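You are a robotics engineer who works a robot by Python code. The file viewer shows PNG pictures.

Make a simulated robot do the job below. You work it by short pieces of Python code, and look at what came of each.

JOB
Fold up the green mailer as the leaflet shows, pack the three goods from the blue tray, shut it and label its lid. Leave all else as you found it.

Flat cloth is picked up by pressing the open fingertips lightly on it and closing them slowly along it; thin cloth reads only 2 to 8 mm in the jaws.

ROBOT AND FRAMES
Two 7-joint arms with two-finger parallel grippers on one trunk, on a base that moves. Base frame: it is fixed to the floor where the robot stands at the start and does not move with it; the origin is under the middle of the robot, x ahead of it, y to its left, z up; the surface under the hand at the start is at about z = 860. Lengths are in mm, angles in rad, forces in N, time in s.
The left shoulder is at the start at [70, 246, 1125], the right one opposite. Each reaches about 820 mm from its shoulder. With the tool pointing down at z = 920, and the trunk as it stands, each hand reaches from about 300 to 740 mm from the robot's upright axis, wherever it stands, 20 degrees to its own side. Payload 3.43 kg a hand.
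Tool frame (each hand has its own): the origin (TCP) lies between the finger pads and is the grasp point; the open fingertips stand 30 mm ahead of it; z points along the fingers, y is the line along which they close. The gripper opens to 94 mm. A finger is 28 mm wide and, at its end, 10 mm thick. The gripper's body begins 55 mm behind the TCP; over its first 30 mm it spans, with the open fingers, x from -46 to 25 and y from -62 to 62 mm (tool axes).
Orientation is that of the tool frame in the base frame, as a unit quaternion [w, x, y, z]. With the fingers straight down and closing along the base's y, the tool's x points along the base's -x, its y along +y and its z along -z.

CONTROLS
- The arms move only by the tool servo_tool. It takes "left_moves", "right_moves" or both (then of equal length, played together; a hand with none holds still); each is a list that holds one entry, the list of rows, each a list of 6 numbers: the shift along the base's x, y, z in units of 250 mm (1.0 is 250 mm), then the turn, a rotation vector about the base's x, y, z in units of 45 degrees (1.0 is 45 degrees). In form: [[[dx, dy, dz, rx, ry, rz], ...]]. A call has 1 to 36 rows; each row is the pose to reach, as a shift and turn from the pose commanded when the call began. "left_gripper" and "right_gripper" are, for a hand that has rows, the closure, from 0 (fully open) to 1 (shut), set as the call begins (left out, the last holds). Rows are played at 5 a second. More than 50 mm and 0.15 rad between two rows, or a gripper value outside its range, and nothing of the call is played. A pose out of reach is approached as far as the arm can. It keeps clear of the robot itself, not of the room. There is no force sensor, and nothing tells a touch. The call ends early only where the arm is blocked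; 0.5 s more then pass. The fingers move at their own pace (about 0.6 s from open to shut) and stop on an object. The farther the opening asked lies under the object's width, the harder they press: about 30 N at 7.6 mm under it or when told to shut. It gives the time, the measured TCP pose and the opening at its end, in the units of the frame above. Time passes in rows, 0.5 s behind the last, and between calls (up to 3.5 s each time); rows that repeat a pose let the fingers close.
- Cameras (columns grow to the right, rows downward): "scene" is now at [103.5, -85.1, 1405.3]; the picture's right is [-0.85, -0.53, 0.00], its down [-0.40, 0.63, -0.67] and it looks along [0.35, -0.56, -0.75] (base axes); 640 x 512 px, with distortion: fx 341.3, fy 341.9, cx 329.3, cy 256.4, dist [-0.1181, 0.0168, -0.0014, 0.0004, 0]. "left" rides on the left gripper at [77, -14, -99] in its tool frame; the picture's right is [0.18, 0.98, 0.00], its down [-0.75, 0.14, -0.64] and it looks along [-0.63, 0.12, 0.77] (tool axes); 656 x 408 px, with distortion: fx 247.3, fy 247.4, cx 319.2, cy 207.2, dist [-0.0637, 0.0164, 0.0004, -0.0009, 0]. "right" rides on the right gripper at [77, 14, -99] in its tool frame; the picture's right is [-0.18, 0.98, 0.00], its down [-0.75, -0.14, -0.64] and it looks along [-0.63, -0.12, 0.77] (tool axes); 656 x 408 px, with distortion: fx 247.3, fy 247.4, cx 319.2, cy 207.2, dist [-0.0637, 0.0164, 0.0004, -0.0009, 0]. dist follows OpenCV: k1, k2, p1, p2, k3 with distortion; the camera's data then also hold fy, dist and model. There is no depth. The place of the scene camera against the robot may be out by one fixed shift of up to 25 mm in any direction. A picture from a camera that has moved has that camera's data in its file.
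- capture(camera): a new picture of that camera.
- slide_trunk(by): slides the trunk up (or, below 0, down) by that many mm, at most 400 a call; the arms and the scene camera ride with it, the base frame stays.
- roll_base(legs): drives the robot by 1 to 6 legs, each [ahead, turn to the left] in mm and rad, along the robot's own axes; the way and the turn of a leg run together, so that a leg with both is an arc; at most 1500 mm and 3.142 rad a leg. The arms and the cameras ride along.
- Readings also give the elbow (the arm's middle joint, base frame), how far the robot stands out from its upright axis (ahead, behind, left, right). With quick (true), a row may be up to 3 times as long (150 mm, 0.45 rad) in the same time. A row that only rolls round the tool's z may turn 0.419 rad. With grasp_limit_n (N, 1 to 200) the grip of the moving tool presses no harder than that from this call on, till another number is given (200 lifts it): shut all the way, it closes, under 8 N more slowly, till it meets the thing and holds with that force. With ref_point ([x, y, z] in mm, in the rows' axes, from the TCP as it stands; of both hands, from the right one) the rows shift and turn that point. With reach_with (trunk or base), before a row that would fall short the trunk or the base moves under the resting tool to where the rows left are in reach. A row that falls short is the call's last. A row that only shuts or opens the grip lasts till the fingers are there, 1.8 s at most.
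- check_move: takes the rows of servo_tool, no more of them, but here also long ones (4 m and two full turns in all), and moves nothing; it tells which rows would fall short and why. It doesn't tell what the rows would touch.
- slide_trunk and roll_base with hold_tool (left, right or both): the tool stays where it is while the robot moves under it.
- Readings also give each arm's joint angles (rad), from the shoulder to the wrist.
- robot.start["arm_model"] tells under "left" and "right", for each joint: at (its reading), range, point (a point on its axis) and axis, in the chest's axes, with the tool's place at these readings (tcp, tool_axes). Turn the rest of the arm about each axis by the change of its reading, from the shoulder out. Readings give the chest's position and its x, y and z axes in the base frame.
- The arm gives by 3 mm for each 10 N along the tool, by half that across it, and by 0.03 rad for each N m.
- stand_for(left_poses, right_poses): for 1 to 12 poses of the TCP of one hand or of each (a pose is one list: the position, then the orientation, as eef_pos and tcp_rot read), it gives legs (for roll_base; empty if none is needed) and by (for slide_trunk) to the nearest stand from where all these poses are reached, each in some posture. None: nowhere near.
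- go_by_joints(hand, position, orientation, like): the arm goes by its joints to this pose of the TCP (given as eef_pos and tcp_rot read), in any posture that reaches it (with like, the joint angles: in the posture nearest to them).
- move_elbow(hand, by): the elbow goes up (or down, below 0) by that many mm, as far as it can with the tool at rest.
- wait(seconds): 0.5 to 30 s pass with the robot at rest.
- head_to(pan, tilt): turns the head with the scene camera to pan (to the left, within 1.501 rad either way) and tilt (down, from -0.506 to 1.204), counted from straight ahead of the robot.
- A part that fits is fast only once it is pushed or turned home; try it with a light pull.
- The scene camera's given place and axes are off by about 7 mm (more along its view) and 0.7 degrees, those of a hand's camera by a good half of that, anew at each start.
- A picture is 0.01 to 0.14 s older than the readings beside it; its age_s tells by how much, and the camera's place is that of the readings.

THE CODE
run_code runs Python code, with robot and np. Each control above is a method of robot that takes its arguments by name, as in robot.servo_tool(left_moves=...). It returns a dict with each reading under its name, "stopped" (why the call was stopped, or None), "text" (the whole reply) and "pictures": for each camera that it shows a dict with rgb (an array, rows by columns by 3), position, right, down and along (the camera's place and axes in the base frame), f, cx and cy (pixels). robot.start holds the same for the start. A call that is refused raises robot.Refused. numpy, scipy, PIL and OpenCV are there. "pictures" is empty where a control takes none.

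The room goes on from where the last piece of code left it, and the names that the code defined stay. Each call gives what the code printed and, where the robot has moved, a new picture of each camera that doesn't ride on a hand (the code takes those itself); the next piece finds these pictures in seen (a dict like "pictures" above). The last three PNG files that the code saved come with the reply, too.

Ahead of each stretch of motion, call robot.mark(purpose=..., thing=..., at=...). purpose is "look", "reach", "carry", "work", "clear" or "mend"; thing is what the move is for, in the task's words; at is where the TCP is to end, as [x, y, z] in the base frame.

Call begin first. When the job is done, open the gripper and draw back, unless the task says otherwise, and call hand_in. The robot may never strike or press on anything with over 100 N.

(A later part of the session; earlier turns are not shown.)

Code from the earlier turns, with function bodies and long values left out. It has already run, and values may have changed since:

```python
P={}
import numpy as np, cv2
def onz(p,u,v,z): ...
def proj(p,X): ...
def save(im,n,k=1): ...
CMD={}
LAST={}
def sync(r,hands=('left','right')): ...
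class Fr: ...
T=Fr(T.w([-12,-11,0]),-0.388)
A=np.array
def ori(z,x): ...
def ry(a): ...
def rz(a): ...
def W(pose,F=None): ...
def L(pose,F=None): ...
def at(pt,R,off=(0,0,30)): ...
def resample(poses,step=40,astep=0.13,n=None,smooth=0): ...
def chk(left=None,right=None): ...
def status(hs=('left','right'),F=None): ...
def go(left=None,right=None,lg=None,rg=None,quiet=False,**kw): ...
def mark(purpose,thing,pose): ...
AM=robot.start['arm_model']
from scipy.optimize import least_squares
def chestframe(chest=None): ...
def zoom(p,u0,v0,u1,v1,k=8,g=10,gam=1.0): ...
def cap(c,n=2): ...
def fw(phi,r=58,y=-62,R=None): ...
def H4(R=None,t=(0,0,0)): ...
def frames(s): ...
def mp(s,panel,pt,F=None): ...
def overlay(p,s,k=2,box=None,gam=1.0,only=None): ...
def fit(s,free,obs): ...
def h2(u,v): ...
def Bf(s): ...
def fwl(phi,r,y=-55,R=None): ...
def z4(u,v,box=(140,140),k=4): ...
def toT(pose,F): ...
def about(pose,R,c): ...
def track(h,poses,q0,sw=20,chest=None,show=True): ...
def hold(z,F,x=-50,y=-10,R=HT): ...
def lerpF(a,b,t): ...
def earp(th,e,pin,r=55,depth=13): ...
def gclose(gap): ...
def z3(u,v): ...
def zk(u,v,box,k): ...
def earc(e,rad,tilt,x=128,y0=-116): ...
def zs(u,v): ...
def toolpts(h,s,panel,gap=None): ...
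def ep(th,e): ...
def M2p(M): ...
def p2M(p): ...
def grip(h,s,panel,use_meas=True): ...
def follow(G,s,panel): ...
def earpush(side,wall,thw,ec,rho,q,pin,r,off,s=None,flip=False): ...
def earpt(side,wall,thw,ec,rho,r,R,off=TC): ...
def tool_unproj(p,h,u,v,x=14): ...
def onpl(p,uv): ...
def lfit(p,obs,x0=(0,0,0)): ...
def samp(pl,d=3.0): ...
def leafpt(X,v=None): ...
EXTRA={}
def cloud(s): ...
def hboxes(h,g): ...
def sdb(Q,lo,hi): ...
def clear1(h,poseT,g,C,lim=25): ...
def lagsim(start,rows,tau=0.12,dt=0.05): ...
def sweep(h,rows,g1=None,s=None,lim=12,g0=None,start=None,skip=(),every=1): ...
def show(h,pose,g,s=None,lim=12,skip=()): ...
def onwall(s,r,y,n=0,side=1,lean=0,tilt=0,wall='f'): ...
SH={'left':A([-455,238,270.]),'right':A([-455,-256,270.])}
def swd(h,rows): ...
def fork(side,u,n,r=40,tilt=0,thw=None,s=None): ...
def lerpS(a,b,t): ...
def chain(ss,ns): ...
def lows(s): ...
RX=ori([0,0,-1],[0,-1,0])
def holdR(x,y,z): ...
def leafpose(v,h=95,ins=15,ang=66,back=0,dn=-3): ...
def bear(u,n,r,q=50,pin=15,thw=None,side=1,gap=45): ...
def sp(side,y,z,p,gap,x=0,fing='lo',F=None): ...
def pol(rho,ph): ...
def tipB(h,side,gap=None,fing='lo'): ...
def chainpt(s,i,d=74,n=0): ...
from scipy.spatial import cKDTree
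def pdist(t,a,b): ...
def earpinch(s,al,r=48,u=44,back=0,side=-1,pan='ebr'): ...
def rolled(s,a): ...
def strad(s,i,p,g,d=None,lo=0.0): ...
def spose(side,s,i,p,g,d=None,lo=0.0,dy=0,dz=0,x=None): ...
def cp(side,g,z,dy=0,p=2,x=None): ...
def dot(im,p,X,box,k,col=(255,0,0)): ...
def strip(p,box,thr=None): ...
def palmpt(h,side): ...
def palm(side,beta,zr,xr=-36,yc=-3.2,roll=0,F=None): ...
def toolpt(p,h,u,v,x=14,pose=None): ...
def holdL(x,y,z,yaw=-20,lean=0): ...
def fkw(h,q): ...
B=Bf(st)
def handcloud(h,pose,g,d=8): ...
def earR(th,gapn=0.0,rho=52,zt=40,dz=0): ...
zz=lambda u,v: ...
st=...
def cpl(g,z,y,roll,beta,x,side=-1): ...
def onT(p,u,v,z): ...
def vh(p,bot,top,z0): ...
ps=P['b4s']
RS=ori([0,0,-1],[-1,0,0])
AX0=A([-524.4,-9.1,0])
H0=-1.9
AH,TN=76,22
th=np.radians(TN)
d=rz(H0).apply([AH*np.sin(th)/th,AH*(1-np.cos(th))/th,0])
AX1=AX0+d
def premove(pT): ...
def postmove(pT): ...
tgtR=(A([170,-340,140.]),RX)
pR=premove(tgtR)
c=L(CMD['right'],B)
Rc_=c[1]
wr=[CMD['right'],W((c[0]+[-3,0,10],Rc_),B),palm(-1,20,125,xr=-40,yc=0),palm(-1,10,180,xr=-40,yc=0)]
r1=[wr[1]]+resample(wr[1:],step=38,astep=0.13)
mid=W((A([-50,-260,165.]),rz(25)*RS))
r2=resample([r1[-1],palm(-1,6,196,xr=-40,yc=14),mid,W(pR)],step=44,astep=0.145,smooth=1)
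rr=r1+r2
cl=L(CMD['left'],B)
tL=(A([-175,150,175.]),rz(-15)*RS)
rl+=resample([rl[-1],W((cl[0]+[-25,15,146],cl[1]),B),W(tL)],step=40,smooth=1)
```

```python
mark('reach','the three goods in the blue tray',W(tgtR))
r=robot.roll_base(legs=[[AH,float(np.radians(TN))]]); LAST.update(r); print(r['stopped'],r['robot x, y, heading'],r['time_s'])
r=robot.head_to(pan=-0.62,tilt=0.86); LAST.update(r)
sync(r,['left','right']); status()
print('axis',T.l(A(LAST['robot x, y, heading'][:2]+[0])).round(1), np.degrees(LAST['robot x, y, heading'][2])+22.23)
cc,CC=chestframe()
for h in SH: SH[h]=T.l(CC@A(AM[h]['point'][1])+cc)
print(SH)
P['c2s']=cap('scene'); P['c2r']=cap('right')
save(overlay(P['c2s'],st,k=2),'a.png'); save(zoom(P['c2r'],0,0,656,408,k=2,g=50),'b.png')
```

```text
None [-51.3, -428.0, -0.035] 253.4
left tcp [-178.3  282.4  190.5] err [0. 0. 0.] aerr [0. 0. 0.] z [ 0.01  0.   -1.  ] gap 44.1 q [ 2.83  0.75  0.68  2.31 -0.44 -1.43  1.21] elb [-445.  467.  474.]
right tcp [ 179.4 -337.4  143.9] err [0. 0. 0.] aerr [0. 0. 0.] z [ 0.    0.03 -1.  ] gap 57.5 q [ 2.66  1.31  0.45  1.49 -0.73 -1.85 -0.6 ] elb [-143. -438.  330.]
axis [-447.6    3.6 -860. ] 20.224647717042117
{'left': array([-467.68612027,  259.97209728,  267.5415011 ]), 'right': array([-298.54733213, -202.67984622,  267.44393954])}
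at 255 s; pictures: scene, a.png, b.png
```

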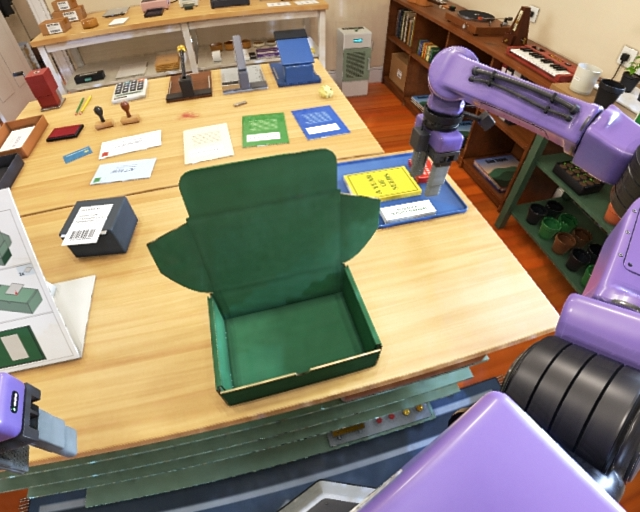

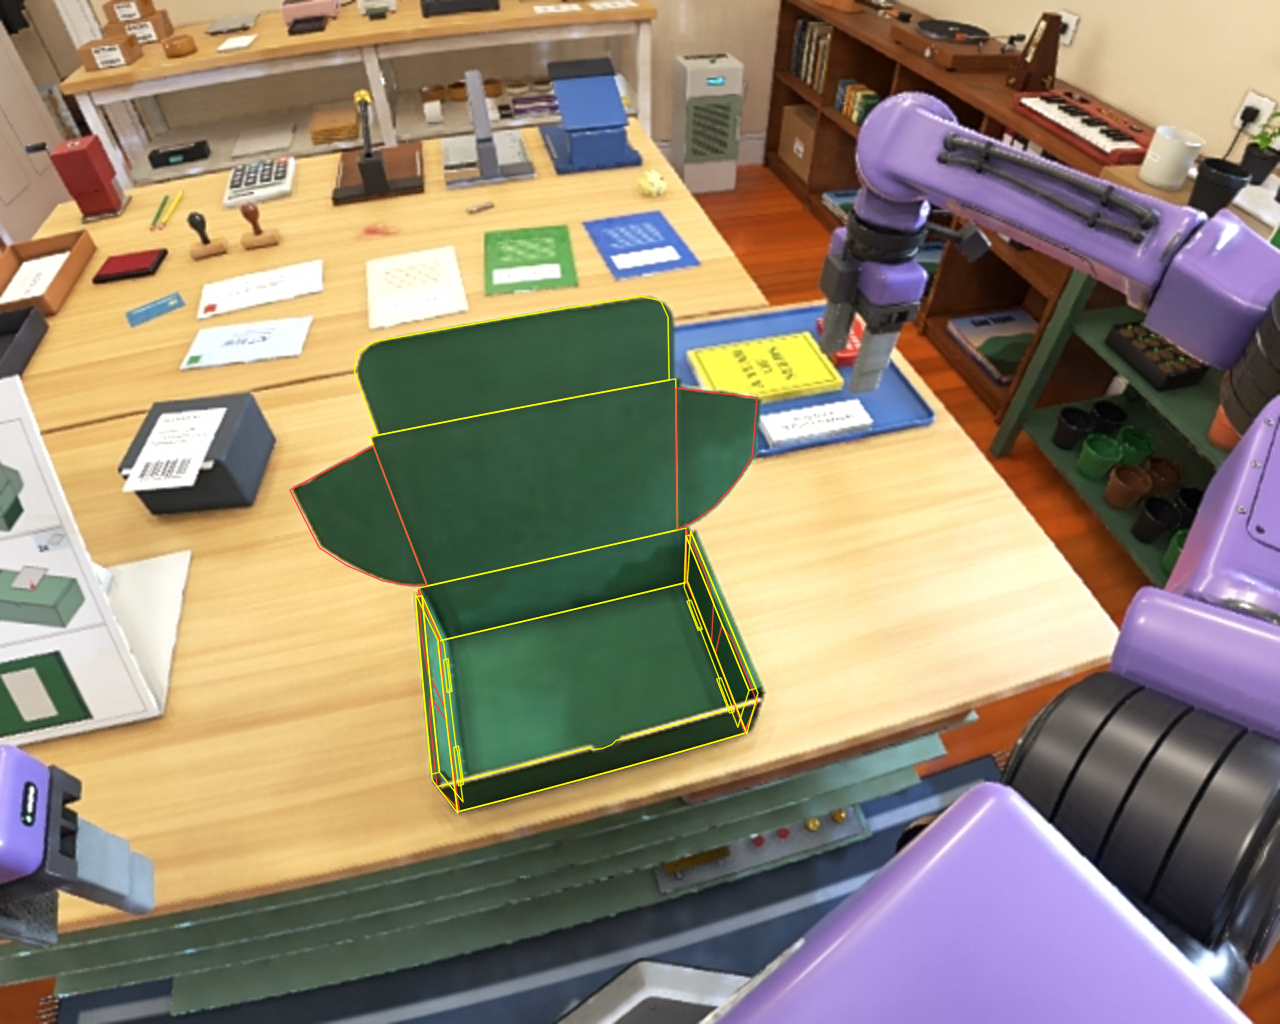

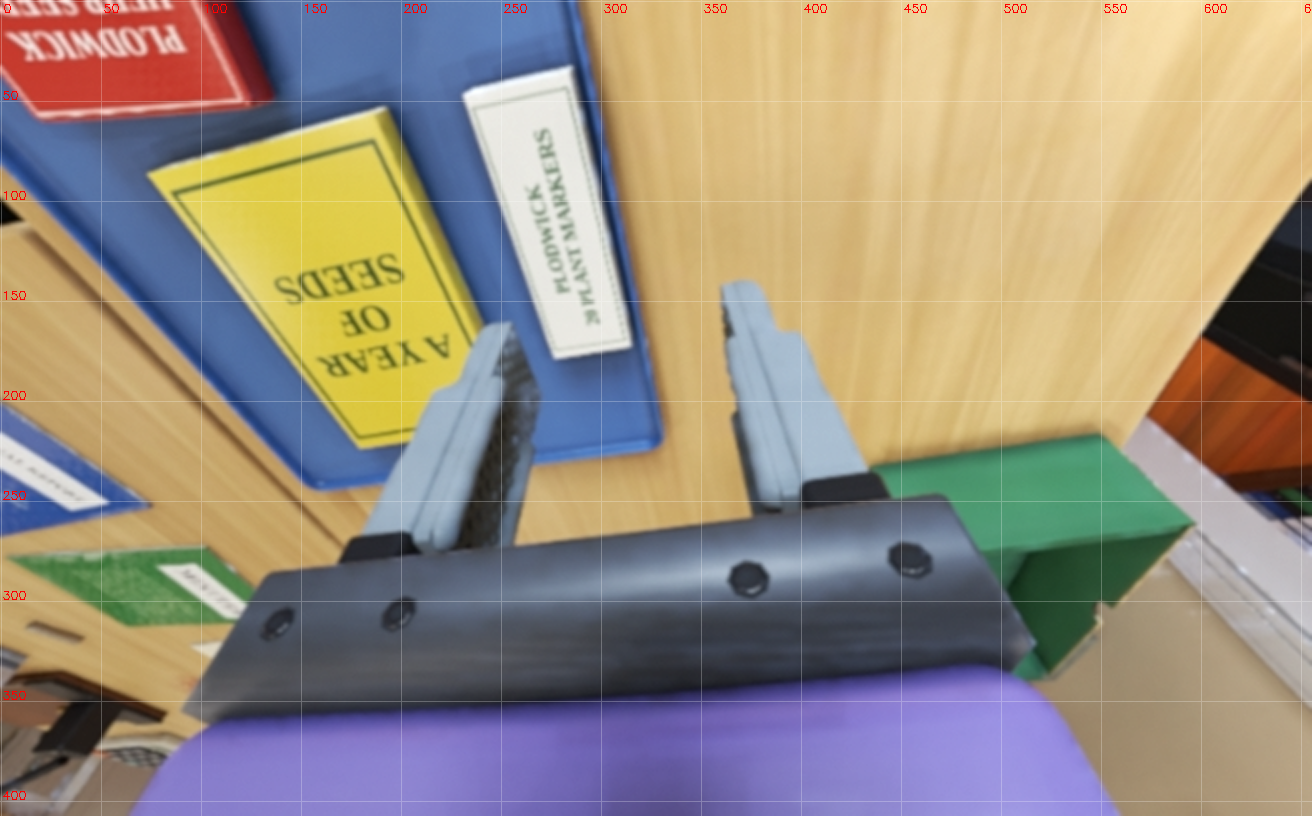

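```python
p=P['c2r']
save(zoom(p,170,10,350,250,k=5,g=10),'a.png')
save(zoom(p,0,0,210,130,k=6,g=10),'b.png')
save(zoom(P['c2s'],330,140,480,240,k=9,g=10),'c.png')
```

```text
at 255 s; pictures: a.png, b.png, c.png
```

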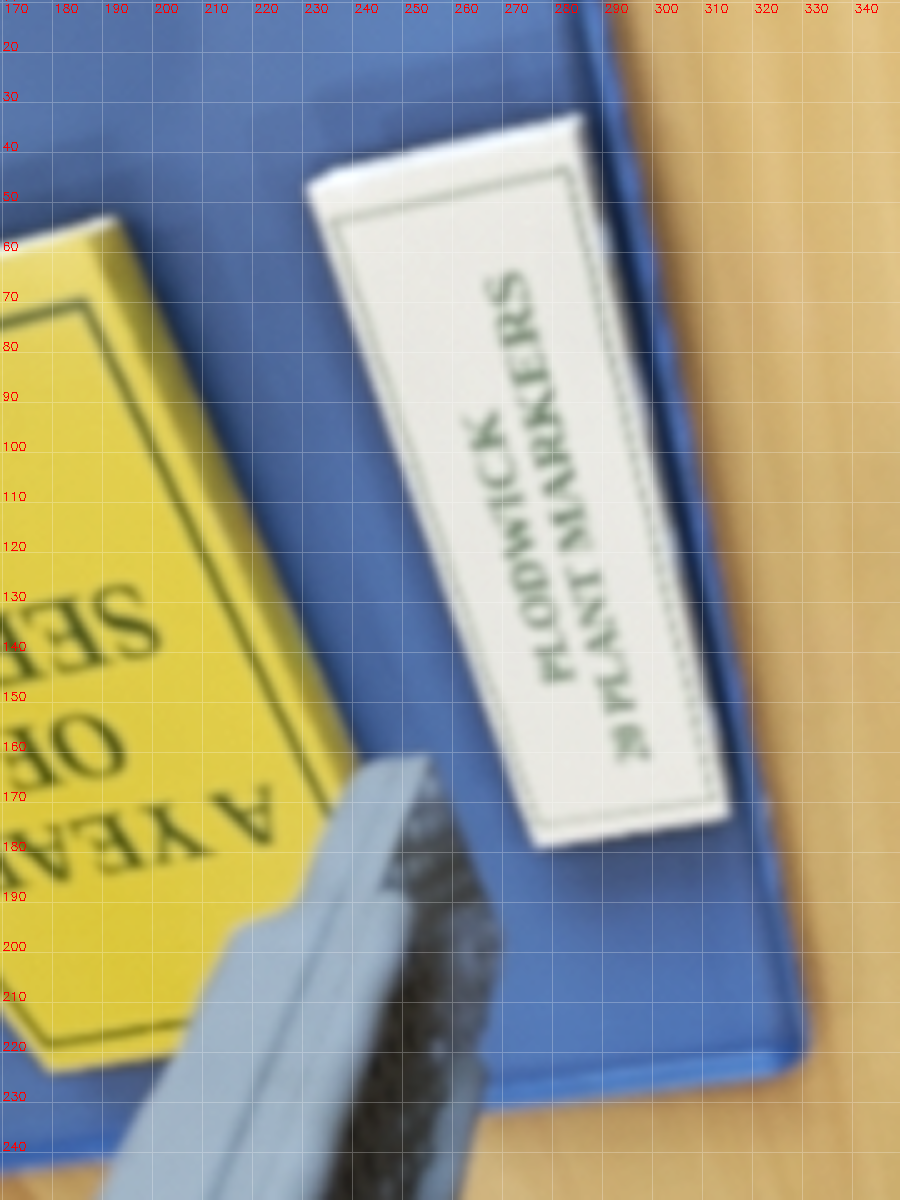

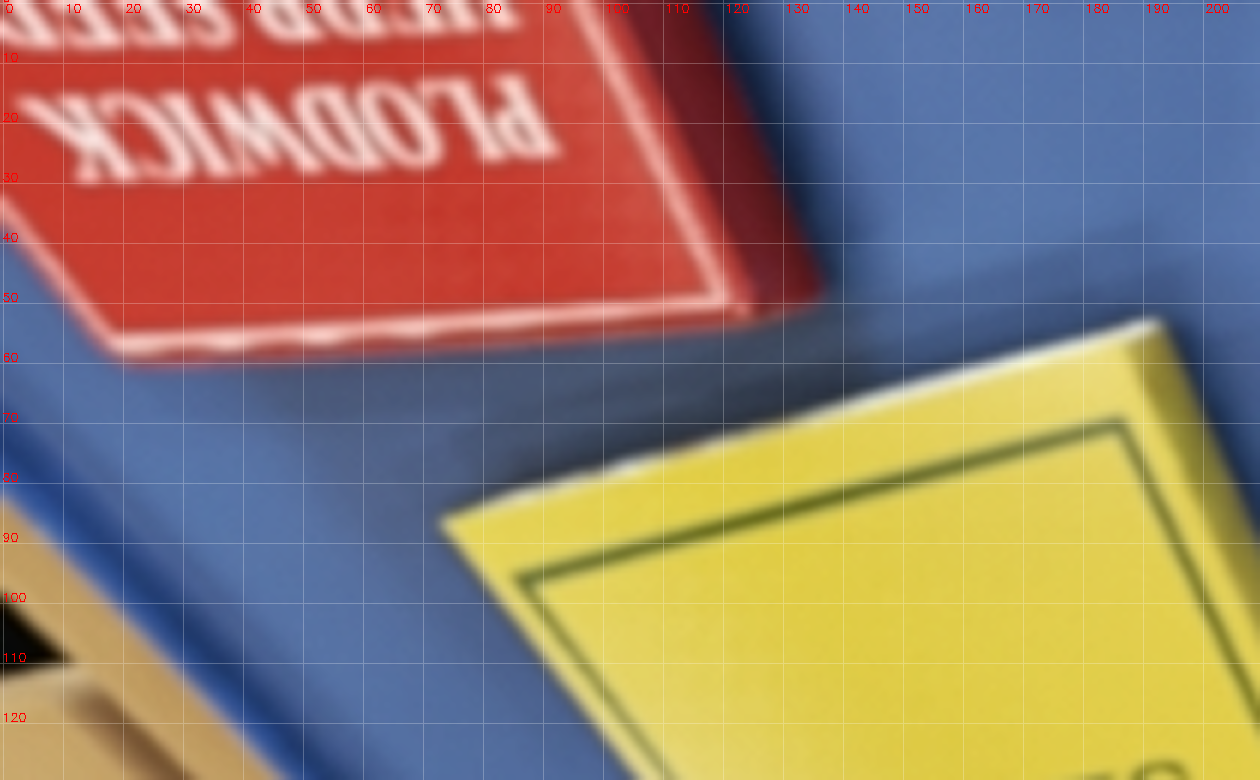

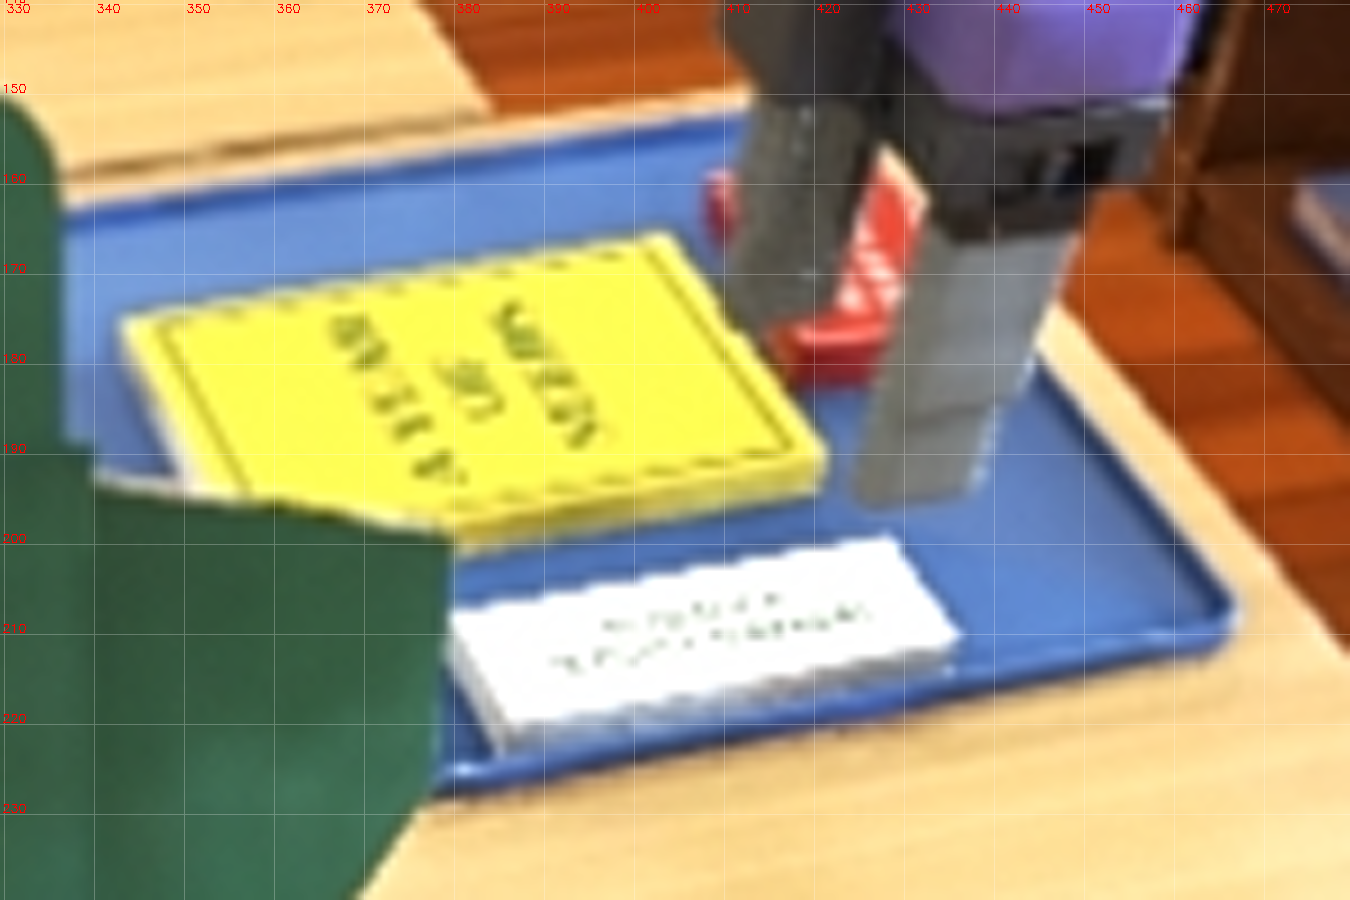

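```python
def gpt(g,sx,sy,top): return A([g['x'],g['y'],0])+rz(g['yaw']).apply([sx*g['lx']/2,sy*g['ly']/2,0])+[0,0,g['z0']+top*g['h']]
def gfit(g,free,obs,pr=0.02):
    def f(v):
        t=dict(g); t.update(zip(free,v))
        return np.r_[np.concatenate([(proj(p,T.w(gpt(t,*c)))-uv)*w for p,c,uv,w in obs]),pr*(v-[g[k] for k in free])]
    r=least_squares(f,[float(g[k]) for k in free]); t=dict(g); t.update(zip(free,map(float,r.x)))
    print({k:round(t[k],1) for k in t},'res',r.fun[:-len(free)].round(1)); return t
def gdraw(im,p,g,k,o=(0,0),col=(255,0,255)):
    for top in (0,1):
        X=A([gpt(g,a,b,top) for a,b in ((-1,-1),(-1,1),(1,1),(1,-1),(-1,-1))]); Z=np.vstack([np.linspace(a,b,8) for a,b in zip(X[:-1],X[1:])]); uv=(proj(p,T.w(Z))-o+0.5)*k-0.5
        for a,b in zip(uv[:-1],uv[1:]):
            if np.isfinite(a).all() and np.isfinite(b).all(): cv2.line(im,tuple(int(v*16) for v in a),tuple(int(v*16) for v in b),col if top else (0,255,255),1,cv2.LINE_AA,4)
    return im
c2,a5,s2,s1=P['c2r'],P['a5r'],P['c2s'],P['b4s']
ALL=['x','y','yaw','lx','ly','h','z0']
ow=[(c2,(1,-1,1),(231,47),1),(c2,(-1,-1,1),(284.5,36.5),1),(c2,(-1,-1,0),(286,32.5),1),(c2,(1,1,1),(276.5,179.3),1),(c2,(-1,1,1),(315.5,173.3),1),
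    (a5,(1,1,1),(636.5,58.3),.6),(a5,(-1,1,1),(622.5,98.3),.6),(a5,(1,1,0),(616,78),.6),
    (s2,(1,1,1),(379.3,207.3),1),(s2,(1,-1,1),(428.3,199),1),(s2,(-1,-1,1),(436.5,210),1),(s2,(-1,1,1),(386,220),1),(s1,(1,1,1),(430.5,186.3),1),(s1,(1,-1,1),(481.3,186.6),1),(s1,(-1,-1,1),(486.7,199),1),(s1,(-1,1,1),(434.3,199),1)]
GW=gfit(dict(x=210,y=-332,yaw=0,lx=44,ly=126,h=15,z0=3),ALL,ow)
ob=[(c2,(1,-1,1),(73,86.5),1),(c2,(-1,-1,1),(186.5,56.5),1),(c2,(-1,-1,0),(193,52.5),1),(c2,(1,1,1),(179.5,224.3),1),(a5,(-1,1,1),(575.5,22.5),.6),(a5,(-1,1,0),(563.5,38.5),.6),
    (s2,(1,1,1),(342.7,175),1),(s2,(1,-1,1),(403,165.3),1),(s2,(-1,-1,1),(421.5,189.8),1),(s2,(-1,-1,0),(420.3,194.3),1),(s1,(1,1,1),(402,151.7),1),(s1,(1,-1,1),(463.5,152),1),(s1,(-1,-1,1),(476.5,177.7),1),(s1,(-1,-1,0),(474.5,181.7),1)]
GB=gfit(dict(x=320,y=-313,yaw=0,lx=110,ly=170,h=13,z0=3),ALL,ob)
orr=[(c2,(1,1,1),(19,61),1),(c2,(-1,1,1),(125.5,53),1),(c2,(-1,1,0),(138,49.5),1),(s1,(1,1,1),(470,146.3),1),(s1,(1,-1,1),(488.5,147.5),1),(s1,(-1,-1,1),(497.3,168),1),(s1,(-1,1,1),(476.3,166),1),(s1,(-1,-1,0),(494.3,172.6),1),(s2,(-1,1,1),(418,177),1),(s2,(-1,1,0),(417,182.7),1),(s2,(1,1,1),(408.3,158.7),1)]
GR=gfit(dict(x=352,y=-443,yaw=-6,lx=90,ly=54,h=16,z0=3),ALL,orr)
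for z in (9,12,15):
    print(z,'rim outer/inner',[onT(c2,*q,z).round(1)[:2] for q in ((295,30),(289,30),(311,110),(306,110),(331,215),(326,215))],'low view top',[onT(a5,*q,z).round(1)[:2] for q in ((510,83),(650,120))],'scene',[onT(s2,*q,z).round(1)[:2] for q in ((381,225),(455,211))])
```

```text
{'x': 209.8, 'y': -333.6, 'yaw': -0.7, 'lx': 42.2, 'ly': 125.0, 'h': 15.9, 'z0': 1.4} res [-0.1  0.5 -0.3 -1.3  0.3  0.1  0.7 -0.8  0.2 -0.8  0.7 -1.5 -0.2 -1.8
 -0.5 -0.6 -0.4  0.9 -0.9  0.6 -1.   1.1 -0.4  0.4  0.1  1.2 -0.7  1.
 -0.4  0.4  0.4  0.5]
{'x': 322.1, 'y': -313.3, 'yaw': 0.1, 'lx': 109.9, 'ly': 170.0, 'h': 13.6, 'z0': 2.3} res [-0.4  0.9  0.  -0.8  0.1 -0.1  0.3 -1.2  0.2 -1.6 -0.  -0.7 -0.4  0.3
 -0.3  0.2 -0.3  0.7 -0.2  0.5 -0.3  0.8 -0.3  0.5 -0.2  0.6  0.1  0.8]
{'x': 349.5, 'y': -443.2, 'yaw': -8.1, 'lx': 87.7, 'ly': 53.3, 'h': 16.6, 'z0': 5.2} res [-0.2  0.6  0.1  0.2 -0.4 -0.3  0.3  0.3  0.8  0.9 -0.8 -0.2  0.  -0.1
 -0.1  0.4  0.5  0.7  0.3  0.3  0.1 -0.3]
9 rim outer/inner [array([ 180.1, -396.8]), array([ 184.6, -397.7]), array([ 181.1, -333.7]), array([ 185.6, -334.6]), array([ 184.3, -198.4]), array([ 190.6, -199.6])] low view top [array([ 184.5, -207.5]), array([ 184.9, -292.1])] scene [array([ 186.1, -259.4]), array([ 183.9, -448.5])]
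12 rim outer/inner [array([ 179.8, -397. ]), array([ 184.2, -397.9]), array([ 180.8, -334.8]), array([ 185.3, -335.6]), array([ 184. , -201.2]), array([ 190.1, -202.5])] low view top [array([ 180.3, -207.3]), array([ 180.7, -290.2])] scene [array([ 183.3, -257.9]), array([ 181.1, -446. ])]
15 rim outer/inner [array([ 179.5, -397.3]), array([ 183.9, -398.1]), array([ 180.5, -335.8]), array([ 184.9, -336.7]), array([ 183.7, -204.1]), array([ 189.7, -205.3])] low view top [array([ 176.1, -207.2]), array([ 176.5, -288.4])] scene [array([ 180.5, -256.4]), array([ 178.3, -443.4])]
at 255 s; pictures: none, as the robot has not moved
```

```python
def gcloud(g,d=4):
    ax=[np.linspace(-1,1,int(g['lx']/d)+2),np.linspace(-1,1,int(g['ly']/d)+2),np.linspace(0,1,5)]
    return A([gpt(g,a,b,c) for a in ax[0] for b in ax[1] for c in ax[2] if abs(a)==1 or abs(b)==1 or c in(0,1)])
def rimcloud(x0=182.5,x1=438,y0=-190,y1=-484,z=11):
    o=[]
    for w in (-2,0,2):
        for zz in (z,z-4):
            o+=[(x0+w,y,zz) for y in np.arange(y1,y0,3)]+[(x1+w,y,zz) for y in np.arange(y1,y0,3)]+[(x,y0+w,zz) for x in np.arange(x0,x1,3)]+[(x,y1+w,zz) for x in np.arange(x0,x1,3)]
    return A(o,float)
GW.update(z0=2.6,h=15.3); GB.update(z0=2.8,h=13.4); GR.update(z0=3.2,h=17.5)
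EXTRA.update(rim=rimcloud(),book=gcloud(GB),red=gcloud(GR),white=gcloud(GW))
p=P['c1s']; zz=lambda u,v: z4(u,v,(210,100),5)
p2=P['c2s']; 
st=fit(st,['x','y','yaw','f','b','lid'],[(p,'f',(-74,117),zz(197,1063)),(p,'f',(-74,-117),zz(956,1031)),(p,'f',(-64,0),zz(578,1066)),(p,'dl',(124,66),zz(13,366)),(p,'dr',(124,-66),zz(1088,341)),(p,'lid',(154,109),zz(198,276)),(p,'lid',(154,-109),zz(902,258)),(p,'base',(-80,-120),zz(921,1122)),(p,'base',(-80,120),zz(234,1155)),(p,'b',(74,117),zz(246,654)),(p,'b',(74,-117),zz(875,634))]); B=Bf(st)
RW=rz(GW['yaw'])*RX
def wp(x,z): return W(at([x,GW['y'],z],RW))
app=resample([CMD['right'],wp(211.5,60),wp(211.5,30)],step=34)+[wp(211.5,16),wp(213,14.5),wp(222,14),wp(225,9),wp(225,6.5)]
sweep('right',app,54,lim=12)
GRW=(A([0,0,0.]),)
def wb(x,y,z,yaw=0): return W(at([x,y,z],rz(yaw)*RS),B)
pl=wb(5,48,7.6)
way=[wp(225,6.5),wp(222,50),W(at([150,-320,106],rz(78)*RS)),W(at([15,-285,118],rz(30)*RS)),W(at([-18,-190,118],rz(4)*RS)),wb(5,-20,116),wb(5,48,108),wb(5,48,60)]
car=resample(way,step=44,astep=0.145,smooth=1)+[wb(5,48,30),wb(5,48,14),pl]
sweep('right',car,46,g0=46,start=app[-1],lim=22,skip=('white',)); print(len(car),min(swd('right',car))); chk(right=app+car)
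```

```text
{'x': -33.1, 'y': -9.2, 'yaw': 0.3, 'f': 84.4, 'b': 85.5, 'lid': -1.7} res [ 0.6  0.  -0.4  0.6  0.3 -0.6 -0.7  0.4  0.5 -0.4  0.3 -0.2  0.1 -0.2
  0.4  0.5 -0.5 -0.5 -0.5 -0.  -0.2 -0. ]
right 8 rows: f+/white -5.0[8.8], f+/rim 1.5[7.5], f-/book 5.1[11.0], f+/table 6.6[11.0], f-/table 6.6[11.0], f-/white 8.6[5.2]
right 21 rows: f+/base 6.3[24.0], f-/base 6.3[24.0], f+/rim 6.5[0.5], f+/table 7.7[0.2], f-/table 7.7[0.2], f-/book 9.3[0.2], body/gl 14.7[24.0], body/il 14.7[24.0], body/sl 16.9[24.0], body/ebl 18.8[24.0], body/efl 21.8[24.0]
21 292
every row is in reach
at 255 s; pictures: scene
```

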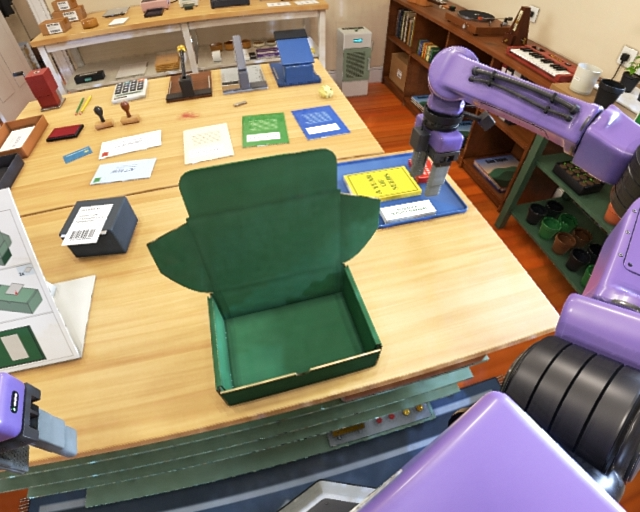

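```python
def heldsweep(pts_tool,rows,start,s=None,skip=(),lim=20):
    C={k:cKDTree(v) for k,v in cloud(s or st).items() if k not in skip}; best={}
    for tt,p in lagsim(start,rows):
        q=L(p); X=q[0]+q[1].apply(pts_tool)
        for k,tr in C.items():
            d=tr.query(X,distance_upper_bound=lim)[0].min()
            if d<lim and (k not in best or d<best[k][0]): best[k]=(d,tt/0.2)
    print('held:',', '.join(f'{k} {d:.1f}[{r:.1f}]' for k,(d,r) in sorted(best.items(),key=lambda kv:kv[1][0])) or 'clear')
def intool(g,pose): q=L(pose); return q[1].inv().apply(gcloud(g,6)-q[0])
HW=intool(dict(GW,x=225),app[-1]); heldsweep(HW,car,app[-1],skip=('white',),lim=25)
mark('reach','white carton in the blue tray',app[-1])
go(right=app,rg=gclose(54))
P['c3r']=cap('right'); p=P['c3r']
im=zoom(p,0,0,656,300,k=2,g=0); gdraw(im,p,dict(GW,x=219),2); gdraw(im,p,GB,2); gdraw(im,p,GR,2); save(im,'a.png')
```

```text
held: base 1.5[24.0], dr 9.0[12.5], b 11.6[24.0], lid 14.7[13.8], rim 16.4[1.0], book 20.5[0.2], f 21.5[24.0]
t 256.6 chest [-450.7    6.5  272.7]
left tcp [-180.1  283.7  191.2] err [-1.8  1.3  0.7] aerr [-0.1 -0.  -0. ] z [ 0.01 -0.   -1.  ] gap 44.1 q [ 2.83  0.75  0.68  2.32 -0.44 -1.43  1.22] elb [-445.  467.  474.]
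right tcp [ 222.3 -332.5   42.2] err [-2.7  1.   5.7] aerr [0.1 0.5 0.1] z [-0.01  0.   -1.  ] gap 54.0 q [ 2.2   1.1   0.5   1.25 -0.71 -1.44 -0.88] elb [ -90. -393.  331.]
at 257 s; pictures: scene, a.png
```

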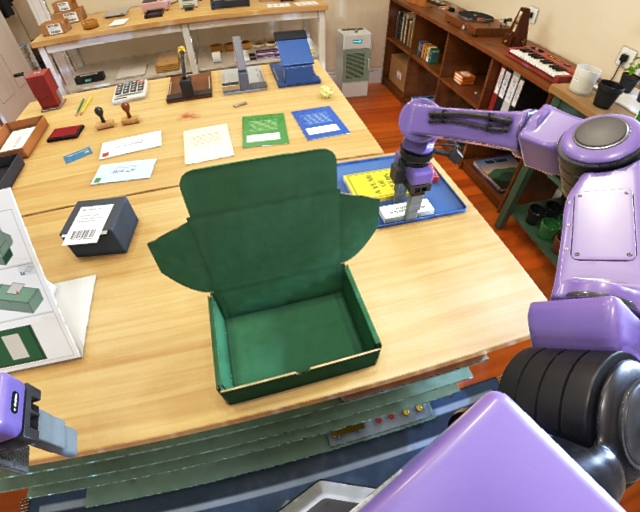

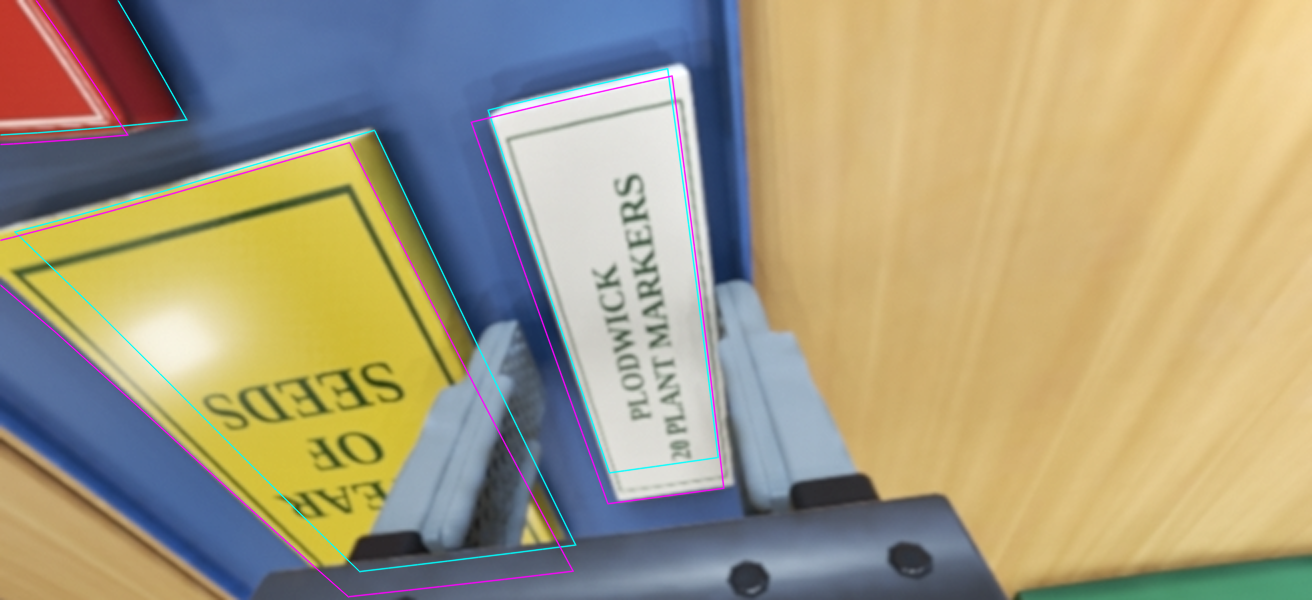

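```python
g=wp(223,12.2)
mark('reach','white carton in the blue tray',g)
go(right=[wp(223,12.6),g,g],rg=1.0,grasp_limit_n=7.5)
P['c4r']=cap('right'); p=P['c4r']
im=zoom(p,0,0,656,300,k=2,g=0); gdraw(im,p,dict(GW,x=223),2); gdraw(im,p,GB,2); save(im,'a.png')
HW=intool(dict(GW,x=223),g); pl=wb(3,48,13.4)
way=[g,wp(222,55),W(at([150,-328,112],rz(78)*RS)),W(at([5,-300,124],rz(30)*RS)),W(at([-26,-190,124],rz(4)*RS)),wb(3,-20,122),wb(3,48,112),wb(3,48,62)]
car=resample(way,step=44,astep=0.145,smooth=1)+[wb(3,48,34),wb(3,48,19),pl]
heldsweep(HW,car,g,skip=('white',),lim=25); sweep('right',car,44,lim=20,skip=('white',)); print(len(car),min(swd('right',car))); chk(right=car)
```

```text
t 258.0 chest [-449.5    5.4  272.7]
left tcp [-179.4  282.1  191.5] err [-1.1 -0.4  1. ] aerr [0. 0. 0.] z [ 0.01  0.   -1.  ] gap 44.1 q [ 2.83  0.75  0.68  2.32 -0.44 -1.43  1.22] elb [-445.  467.  474.]
right tcp [ 221.4 -333.8   42.6] err [-1.6 -0.2  0.4] aerr [-0.2 -0.   0.2] z [ 0. -0. -1.] gap 41.4 q [ 2.22  1.11  0.49  1.27 -0.74 -1.44 -0.86] elb [ -90. -393.  331.]
held: base 1.6[24.0], b 13.6[24.0], rim 14.9[1.0], dr 17.0[12.8], lid 19.2[18.2], f 19.5[24.0], book 22.5[0.2]
right 21 rows: f+/rim 8.2[0.2], f+/base 12.1[24.0], f-/base 12.1[24.0], f-/book 12.8[0.5], f+/table 13.4[0.2], f-/table 13.4[0.2]
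21 286
every row is in reach
at 258 s; pictures: scene, a.png
```

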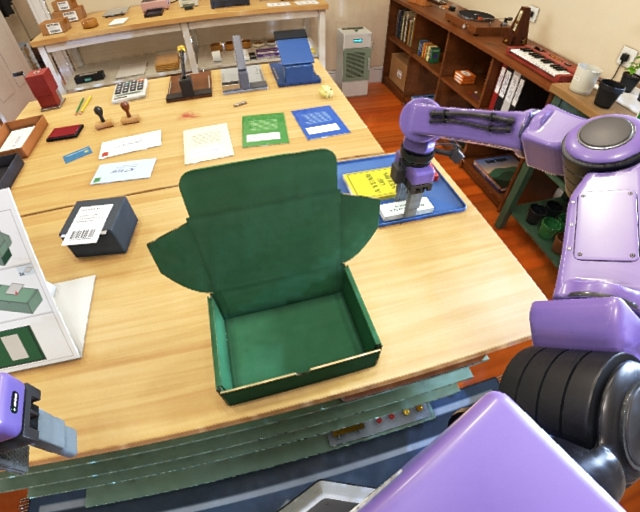

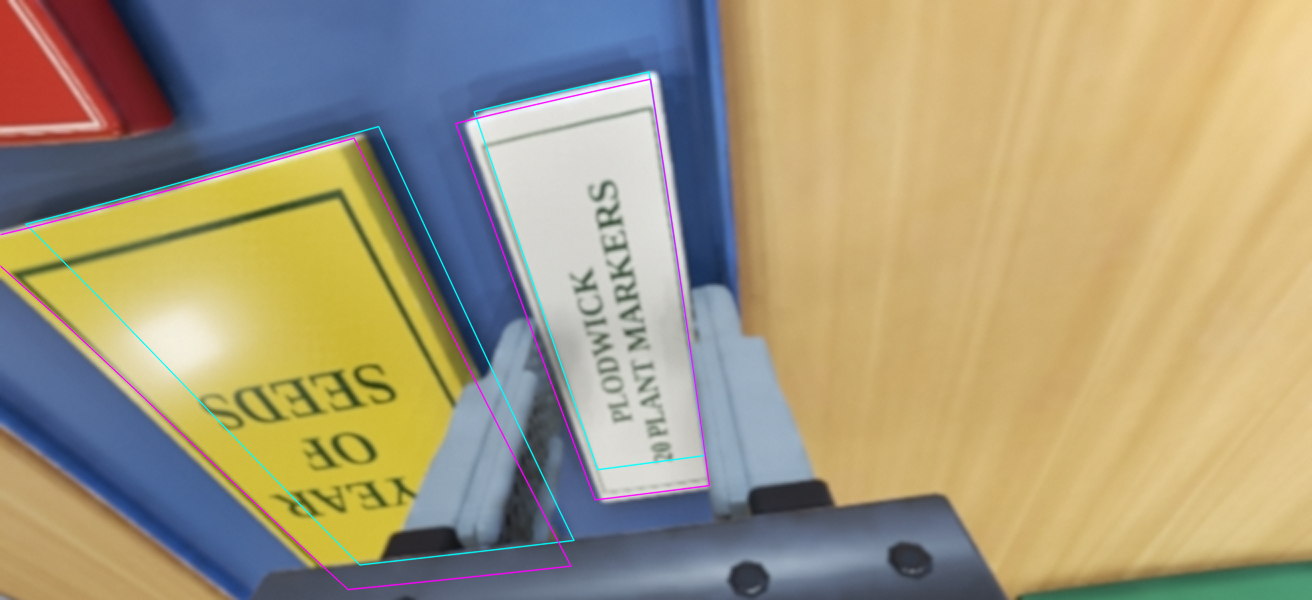

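```python
mark('carry','white carton',pl)
go(right=car,rg=1.0,grasp_limit_n=20)
P['c5r']=cap('right'); P['c5s']=cap('scene')
save(overlay(P['c5r'],st,k=2,gam=0.7),'a.png')
```

```text
t 263.4 chest [-449.4    5.5  272.5]
left tcp [-179.3  282.1  191.5] err [-1.1 -0.3  1. ] aerr [0. 0. 0.] z [ 0.01  0.   -1.  ] gap 44.1 q [ 2.83  0.75  0.68  2.32 -0.44 -1.43  1.22] elb [-445.  467.  474.]
right tcp [-31.6  37.1  41.6] err [-1.2 -1.8 -1.8] aerr [ 0.2  0.3 -0. ] z [-0.  0. -1.] gap 40.7 q [ 1.94  0.69  1.07  2.11 -1.04 -1.43  2.08] elb [ -29. -274.  338.]
at 263 s; pictures: scene, a.png
```

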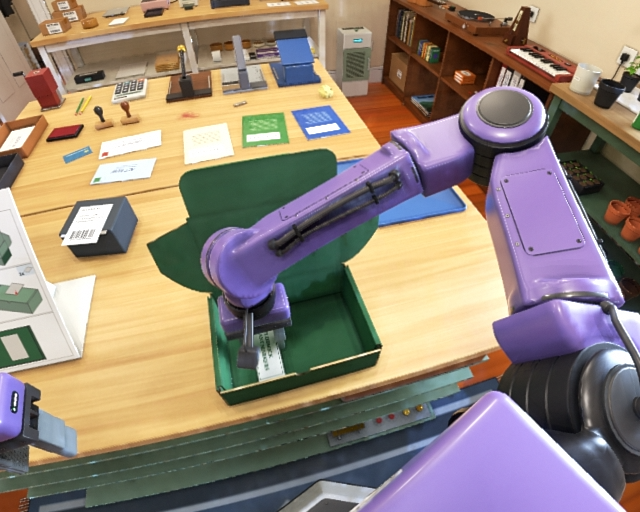

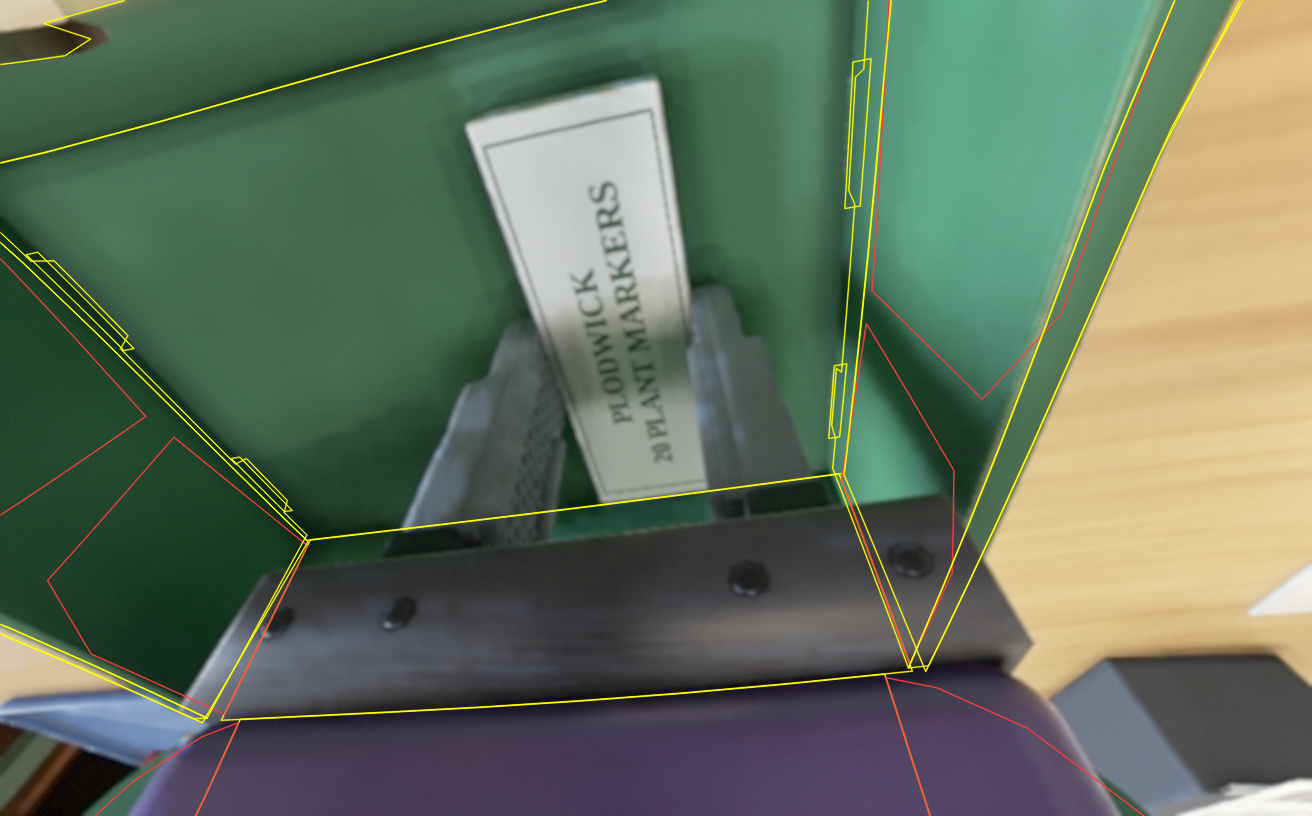

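```python
GR['x']+=4; GB['x']+=4
GWin=dict(GW,x=-31.6,y=37.1,yaw=90.3,z0=3.4)
EXTRA.update(rim=rimcloud(186.5,442),book=gcloud(GB),red=gcloud(GR),white=gcloud(GWin))
PH=27
def rp(back,dy=0,dz=0,g=None,ph=None,dx=0):
    g=g or GR; R=rz(g['yaw'])*ry(-(ph or PH))*RS
    return W(at(A([g['x'],g['y'],11.5+dz])+rz(g['yaw']).apply([dx,dy,0])-R.apply([0,0,back]),R))
way=[wb(3,48,20),wb(3,48,70),wb(3,30,118),W(at([-22,-170,122],RS)),W(at([0,-300,122],rz(-4)*ry(-4)*RS)),W(at([170,-410,105],rz(-8)*ry(-18)*RS)),rp(62,dz=4),rp(36)]
rows=[wb(3,48,15),wb(3,48,24)]+resample([wb(3,48,24)]+way[1:],step=46,astep=0.14,smooth=1)
sweep('right',rows[2:],62,g0=62,start=rows[1],lim=22); print(len(rows),min(swd('right',rows)),max(swd('right',rows+[rp(0)]))); chk(right=rows+[rp(0)])
show('right',rp(0),62,lim=20)
```

```text
right 18 rows: f-/white 11.1[0.2], f+/white 13.8[0.2], f-/red 18.5[21.0], f+/red 18.5[21.0], f+/il 20.6[0.2], f+/gl 20.6[0.2]
20 287 600
every row is in reach
f-/rim -1.0, f+/book 1.9, f-/red 4.4, f+/red 4.4, f+/table 5.0, f-/table 5.0
at 263 s; pictures: scene
```

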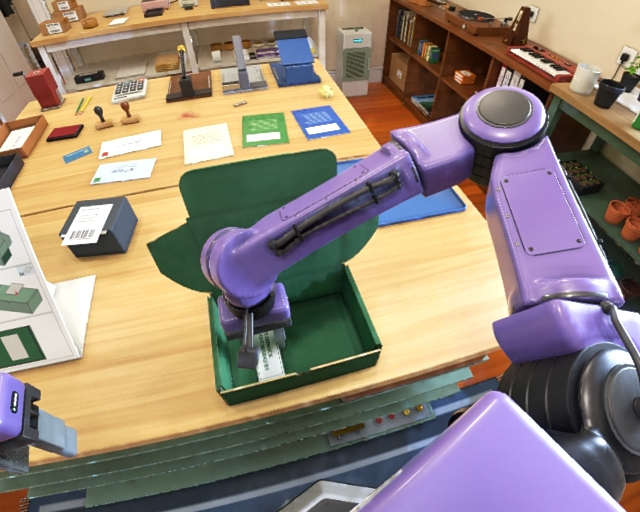

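```python
mark('clear','white carton',rows[4])
go(right=rows[:5],rg=gclose(61),grasp_limit_n=200,quiet=True)
mark('reach','red box in the blue tray',rp(0))
go(right=rows[5:])
P['c6r']=cap('right'); P['c6s']=cap('scene'); p=P['c6r']
im=zoom(p,130,0,530,270,k=4,g=10); gdraw(im,p,GR,4,(130,0)); gdraw(im,p,GB,4,(130,0)); save(im,'a.png')
im=zoom(p,0,0,656,408,k=2,g=0); gdraw(im,p,GR,2); gdraw(im,p,GB,2); save(im,'b.png')
```

```text
t 268.9 chest [-447.7    6.   271.1]
left tcp [-179.   282.   191.3] err [-0.7 -0.4  0.8] aerr [0. 0. 0.] z [ 0.01  0.   -1.  ] gap 44.1 q [ 2.83  0.75  0.68  2.31 -0.43 -1.44  1.21] elb [-447.  463.  471.]
right tcp [ 318.3 -437.8   67.3] err [-5.6  1.2 -3. ] aerr [-0.   0.   0.1] z [ 0.45 -0.06 -0.89] gap 60.7 q [ 2.11  1.16  0.57  0.99 -0.95 -0.96  0.45] elb [ -93. -403.  310.]
at 269 s; pictures: scene, a.png, b.png
```

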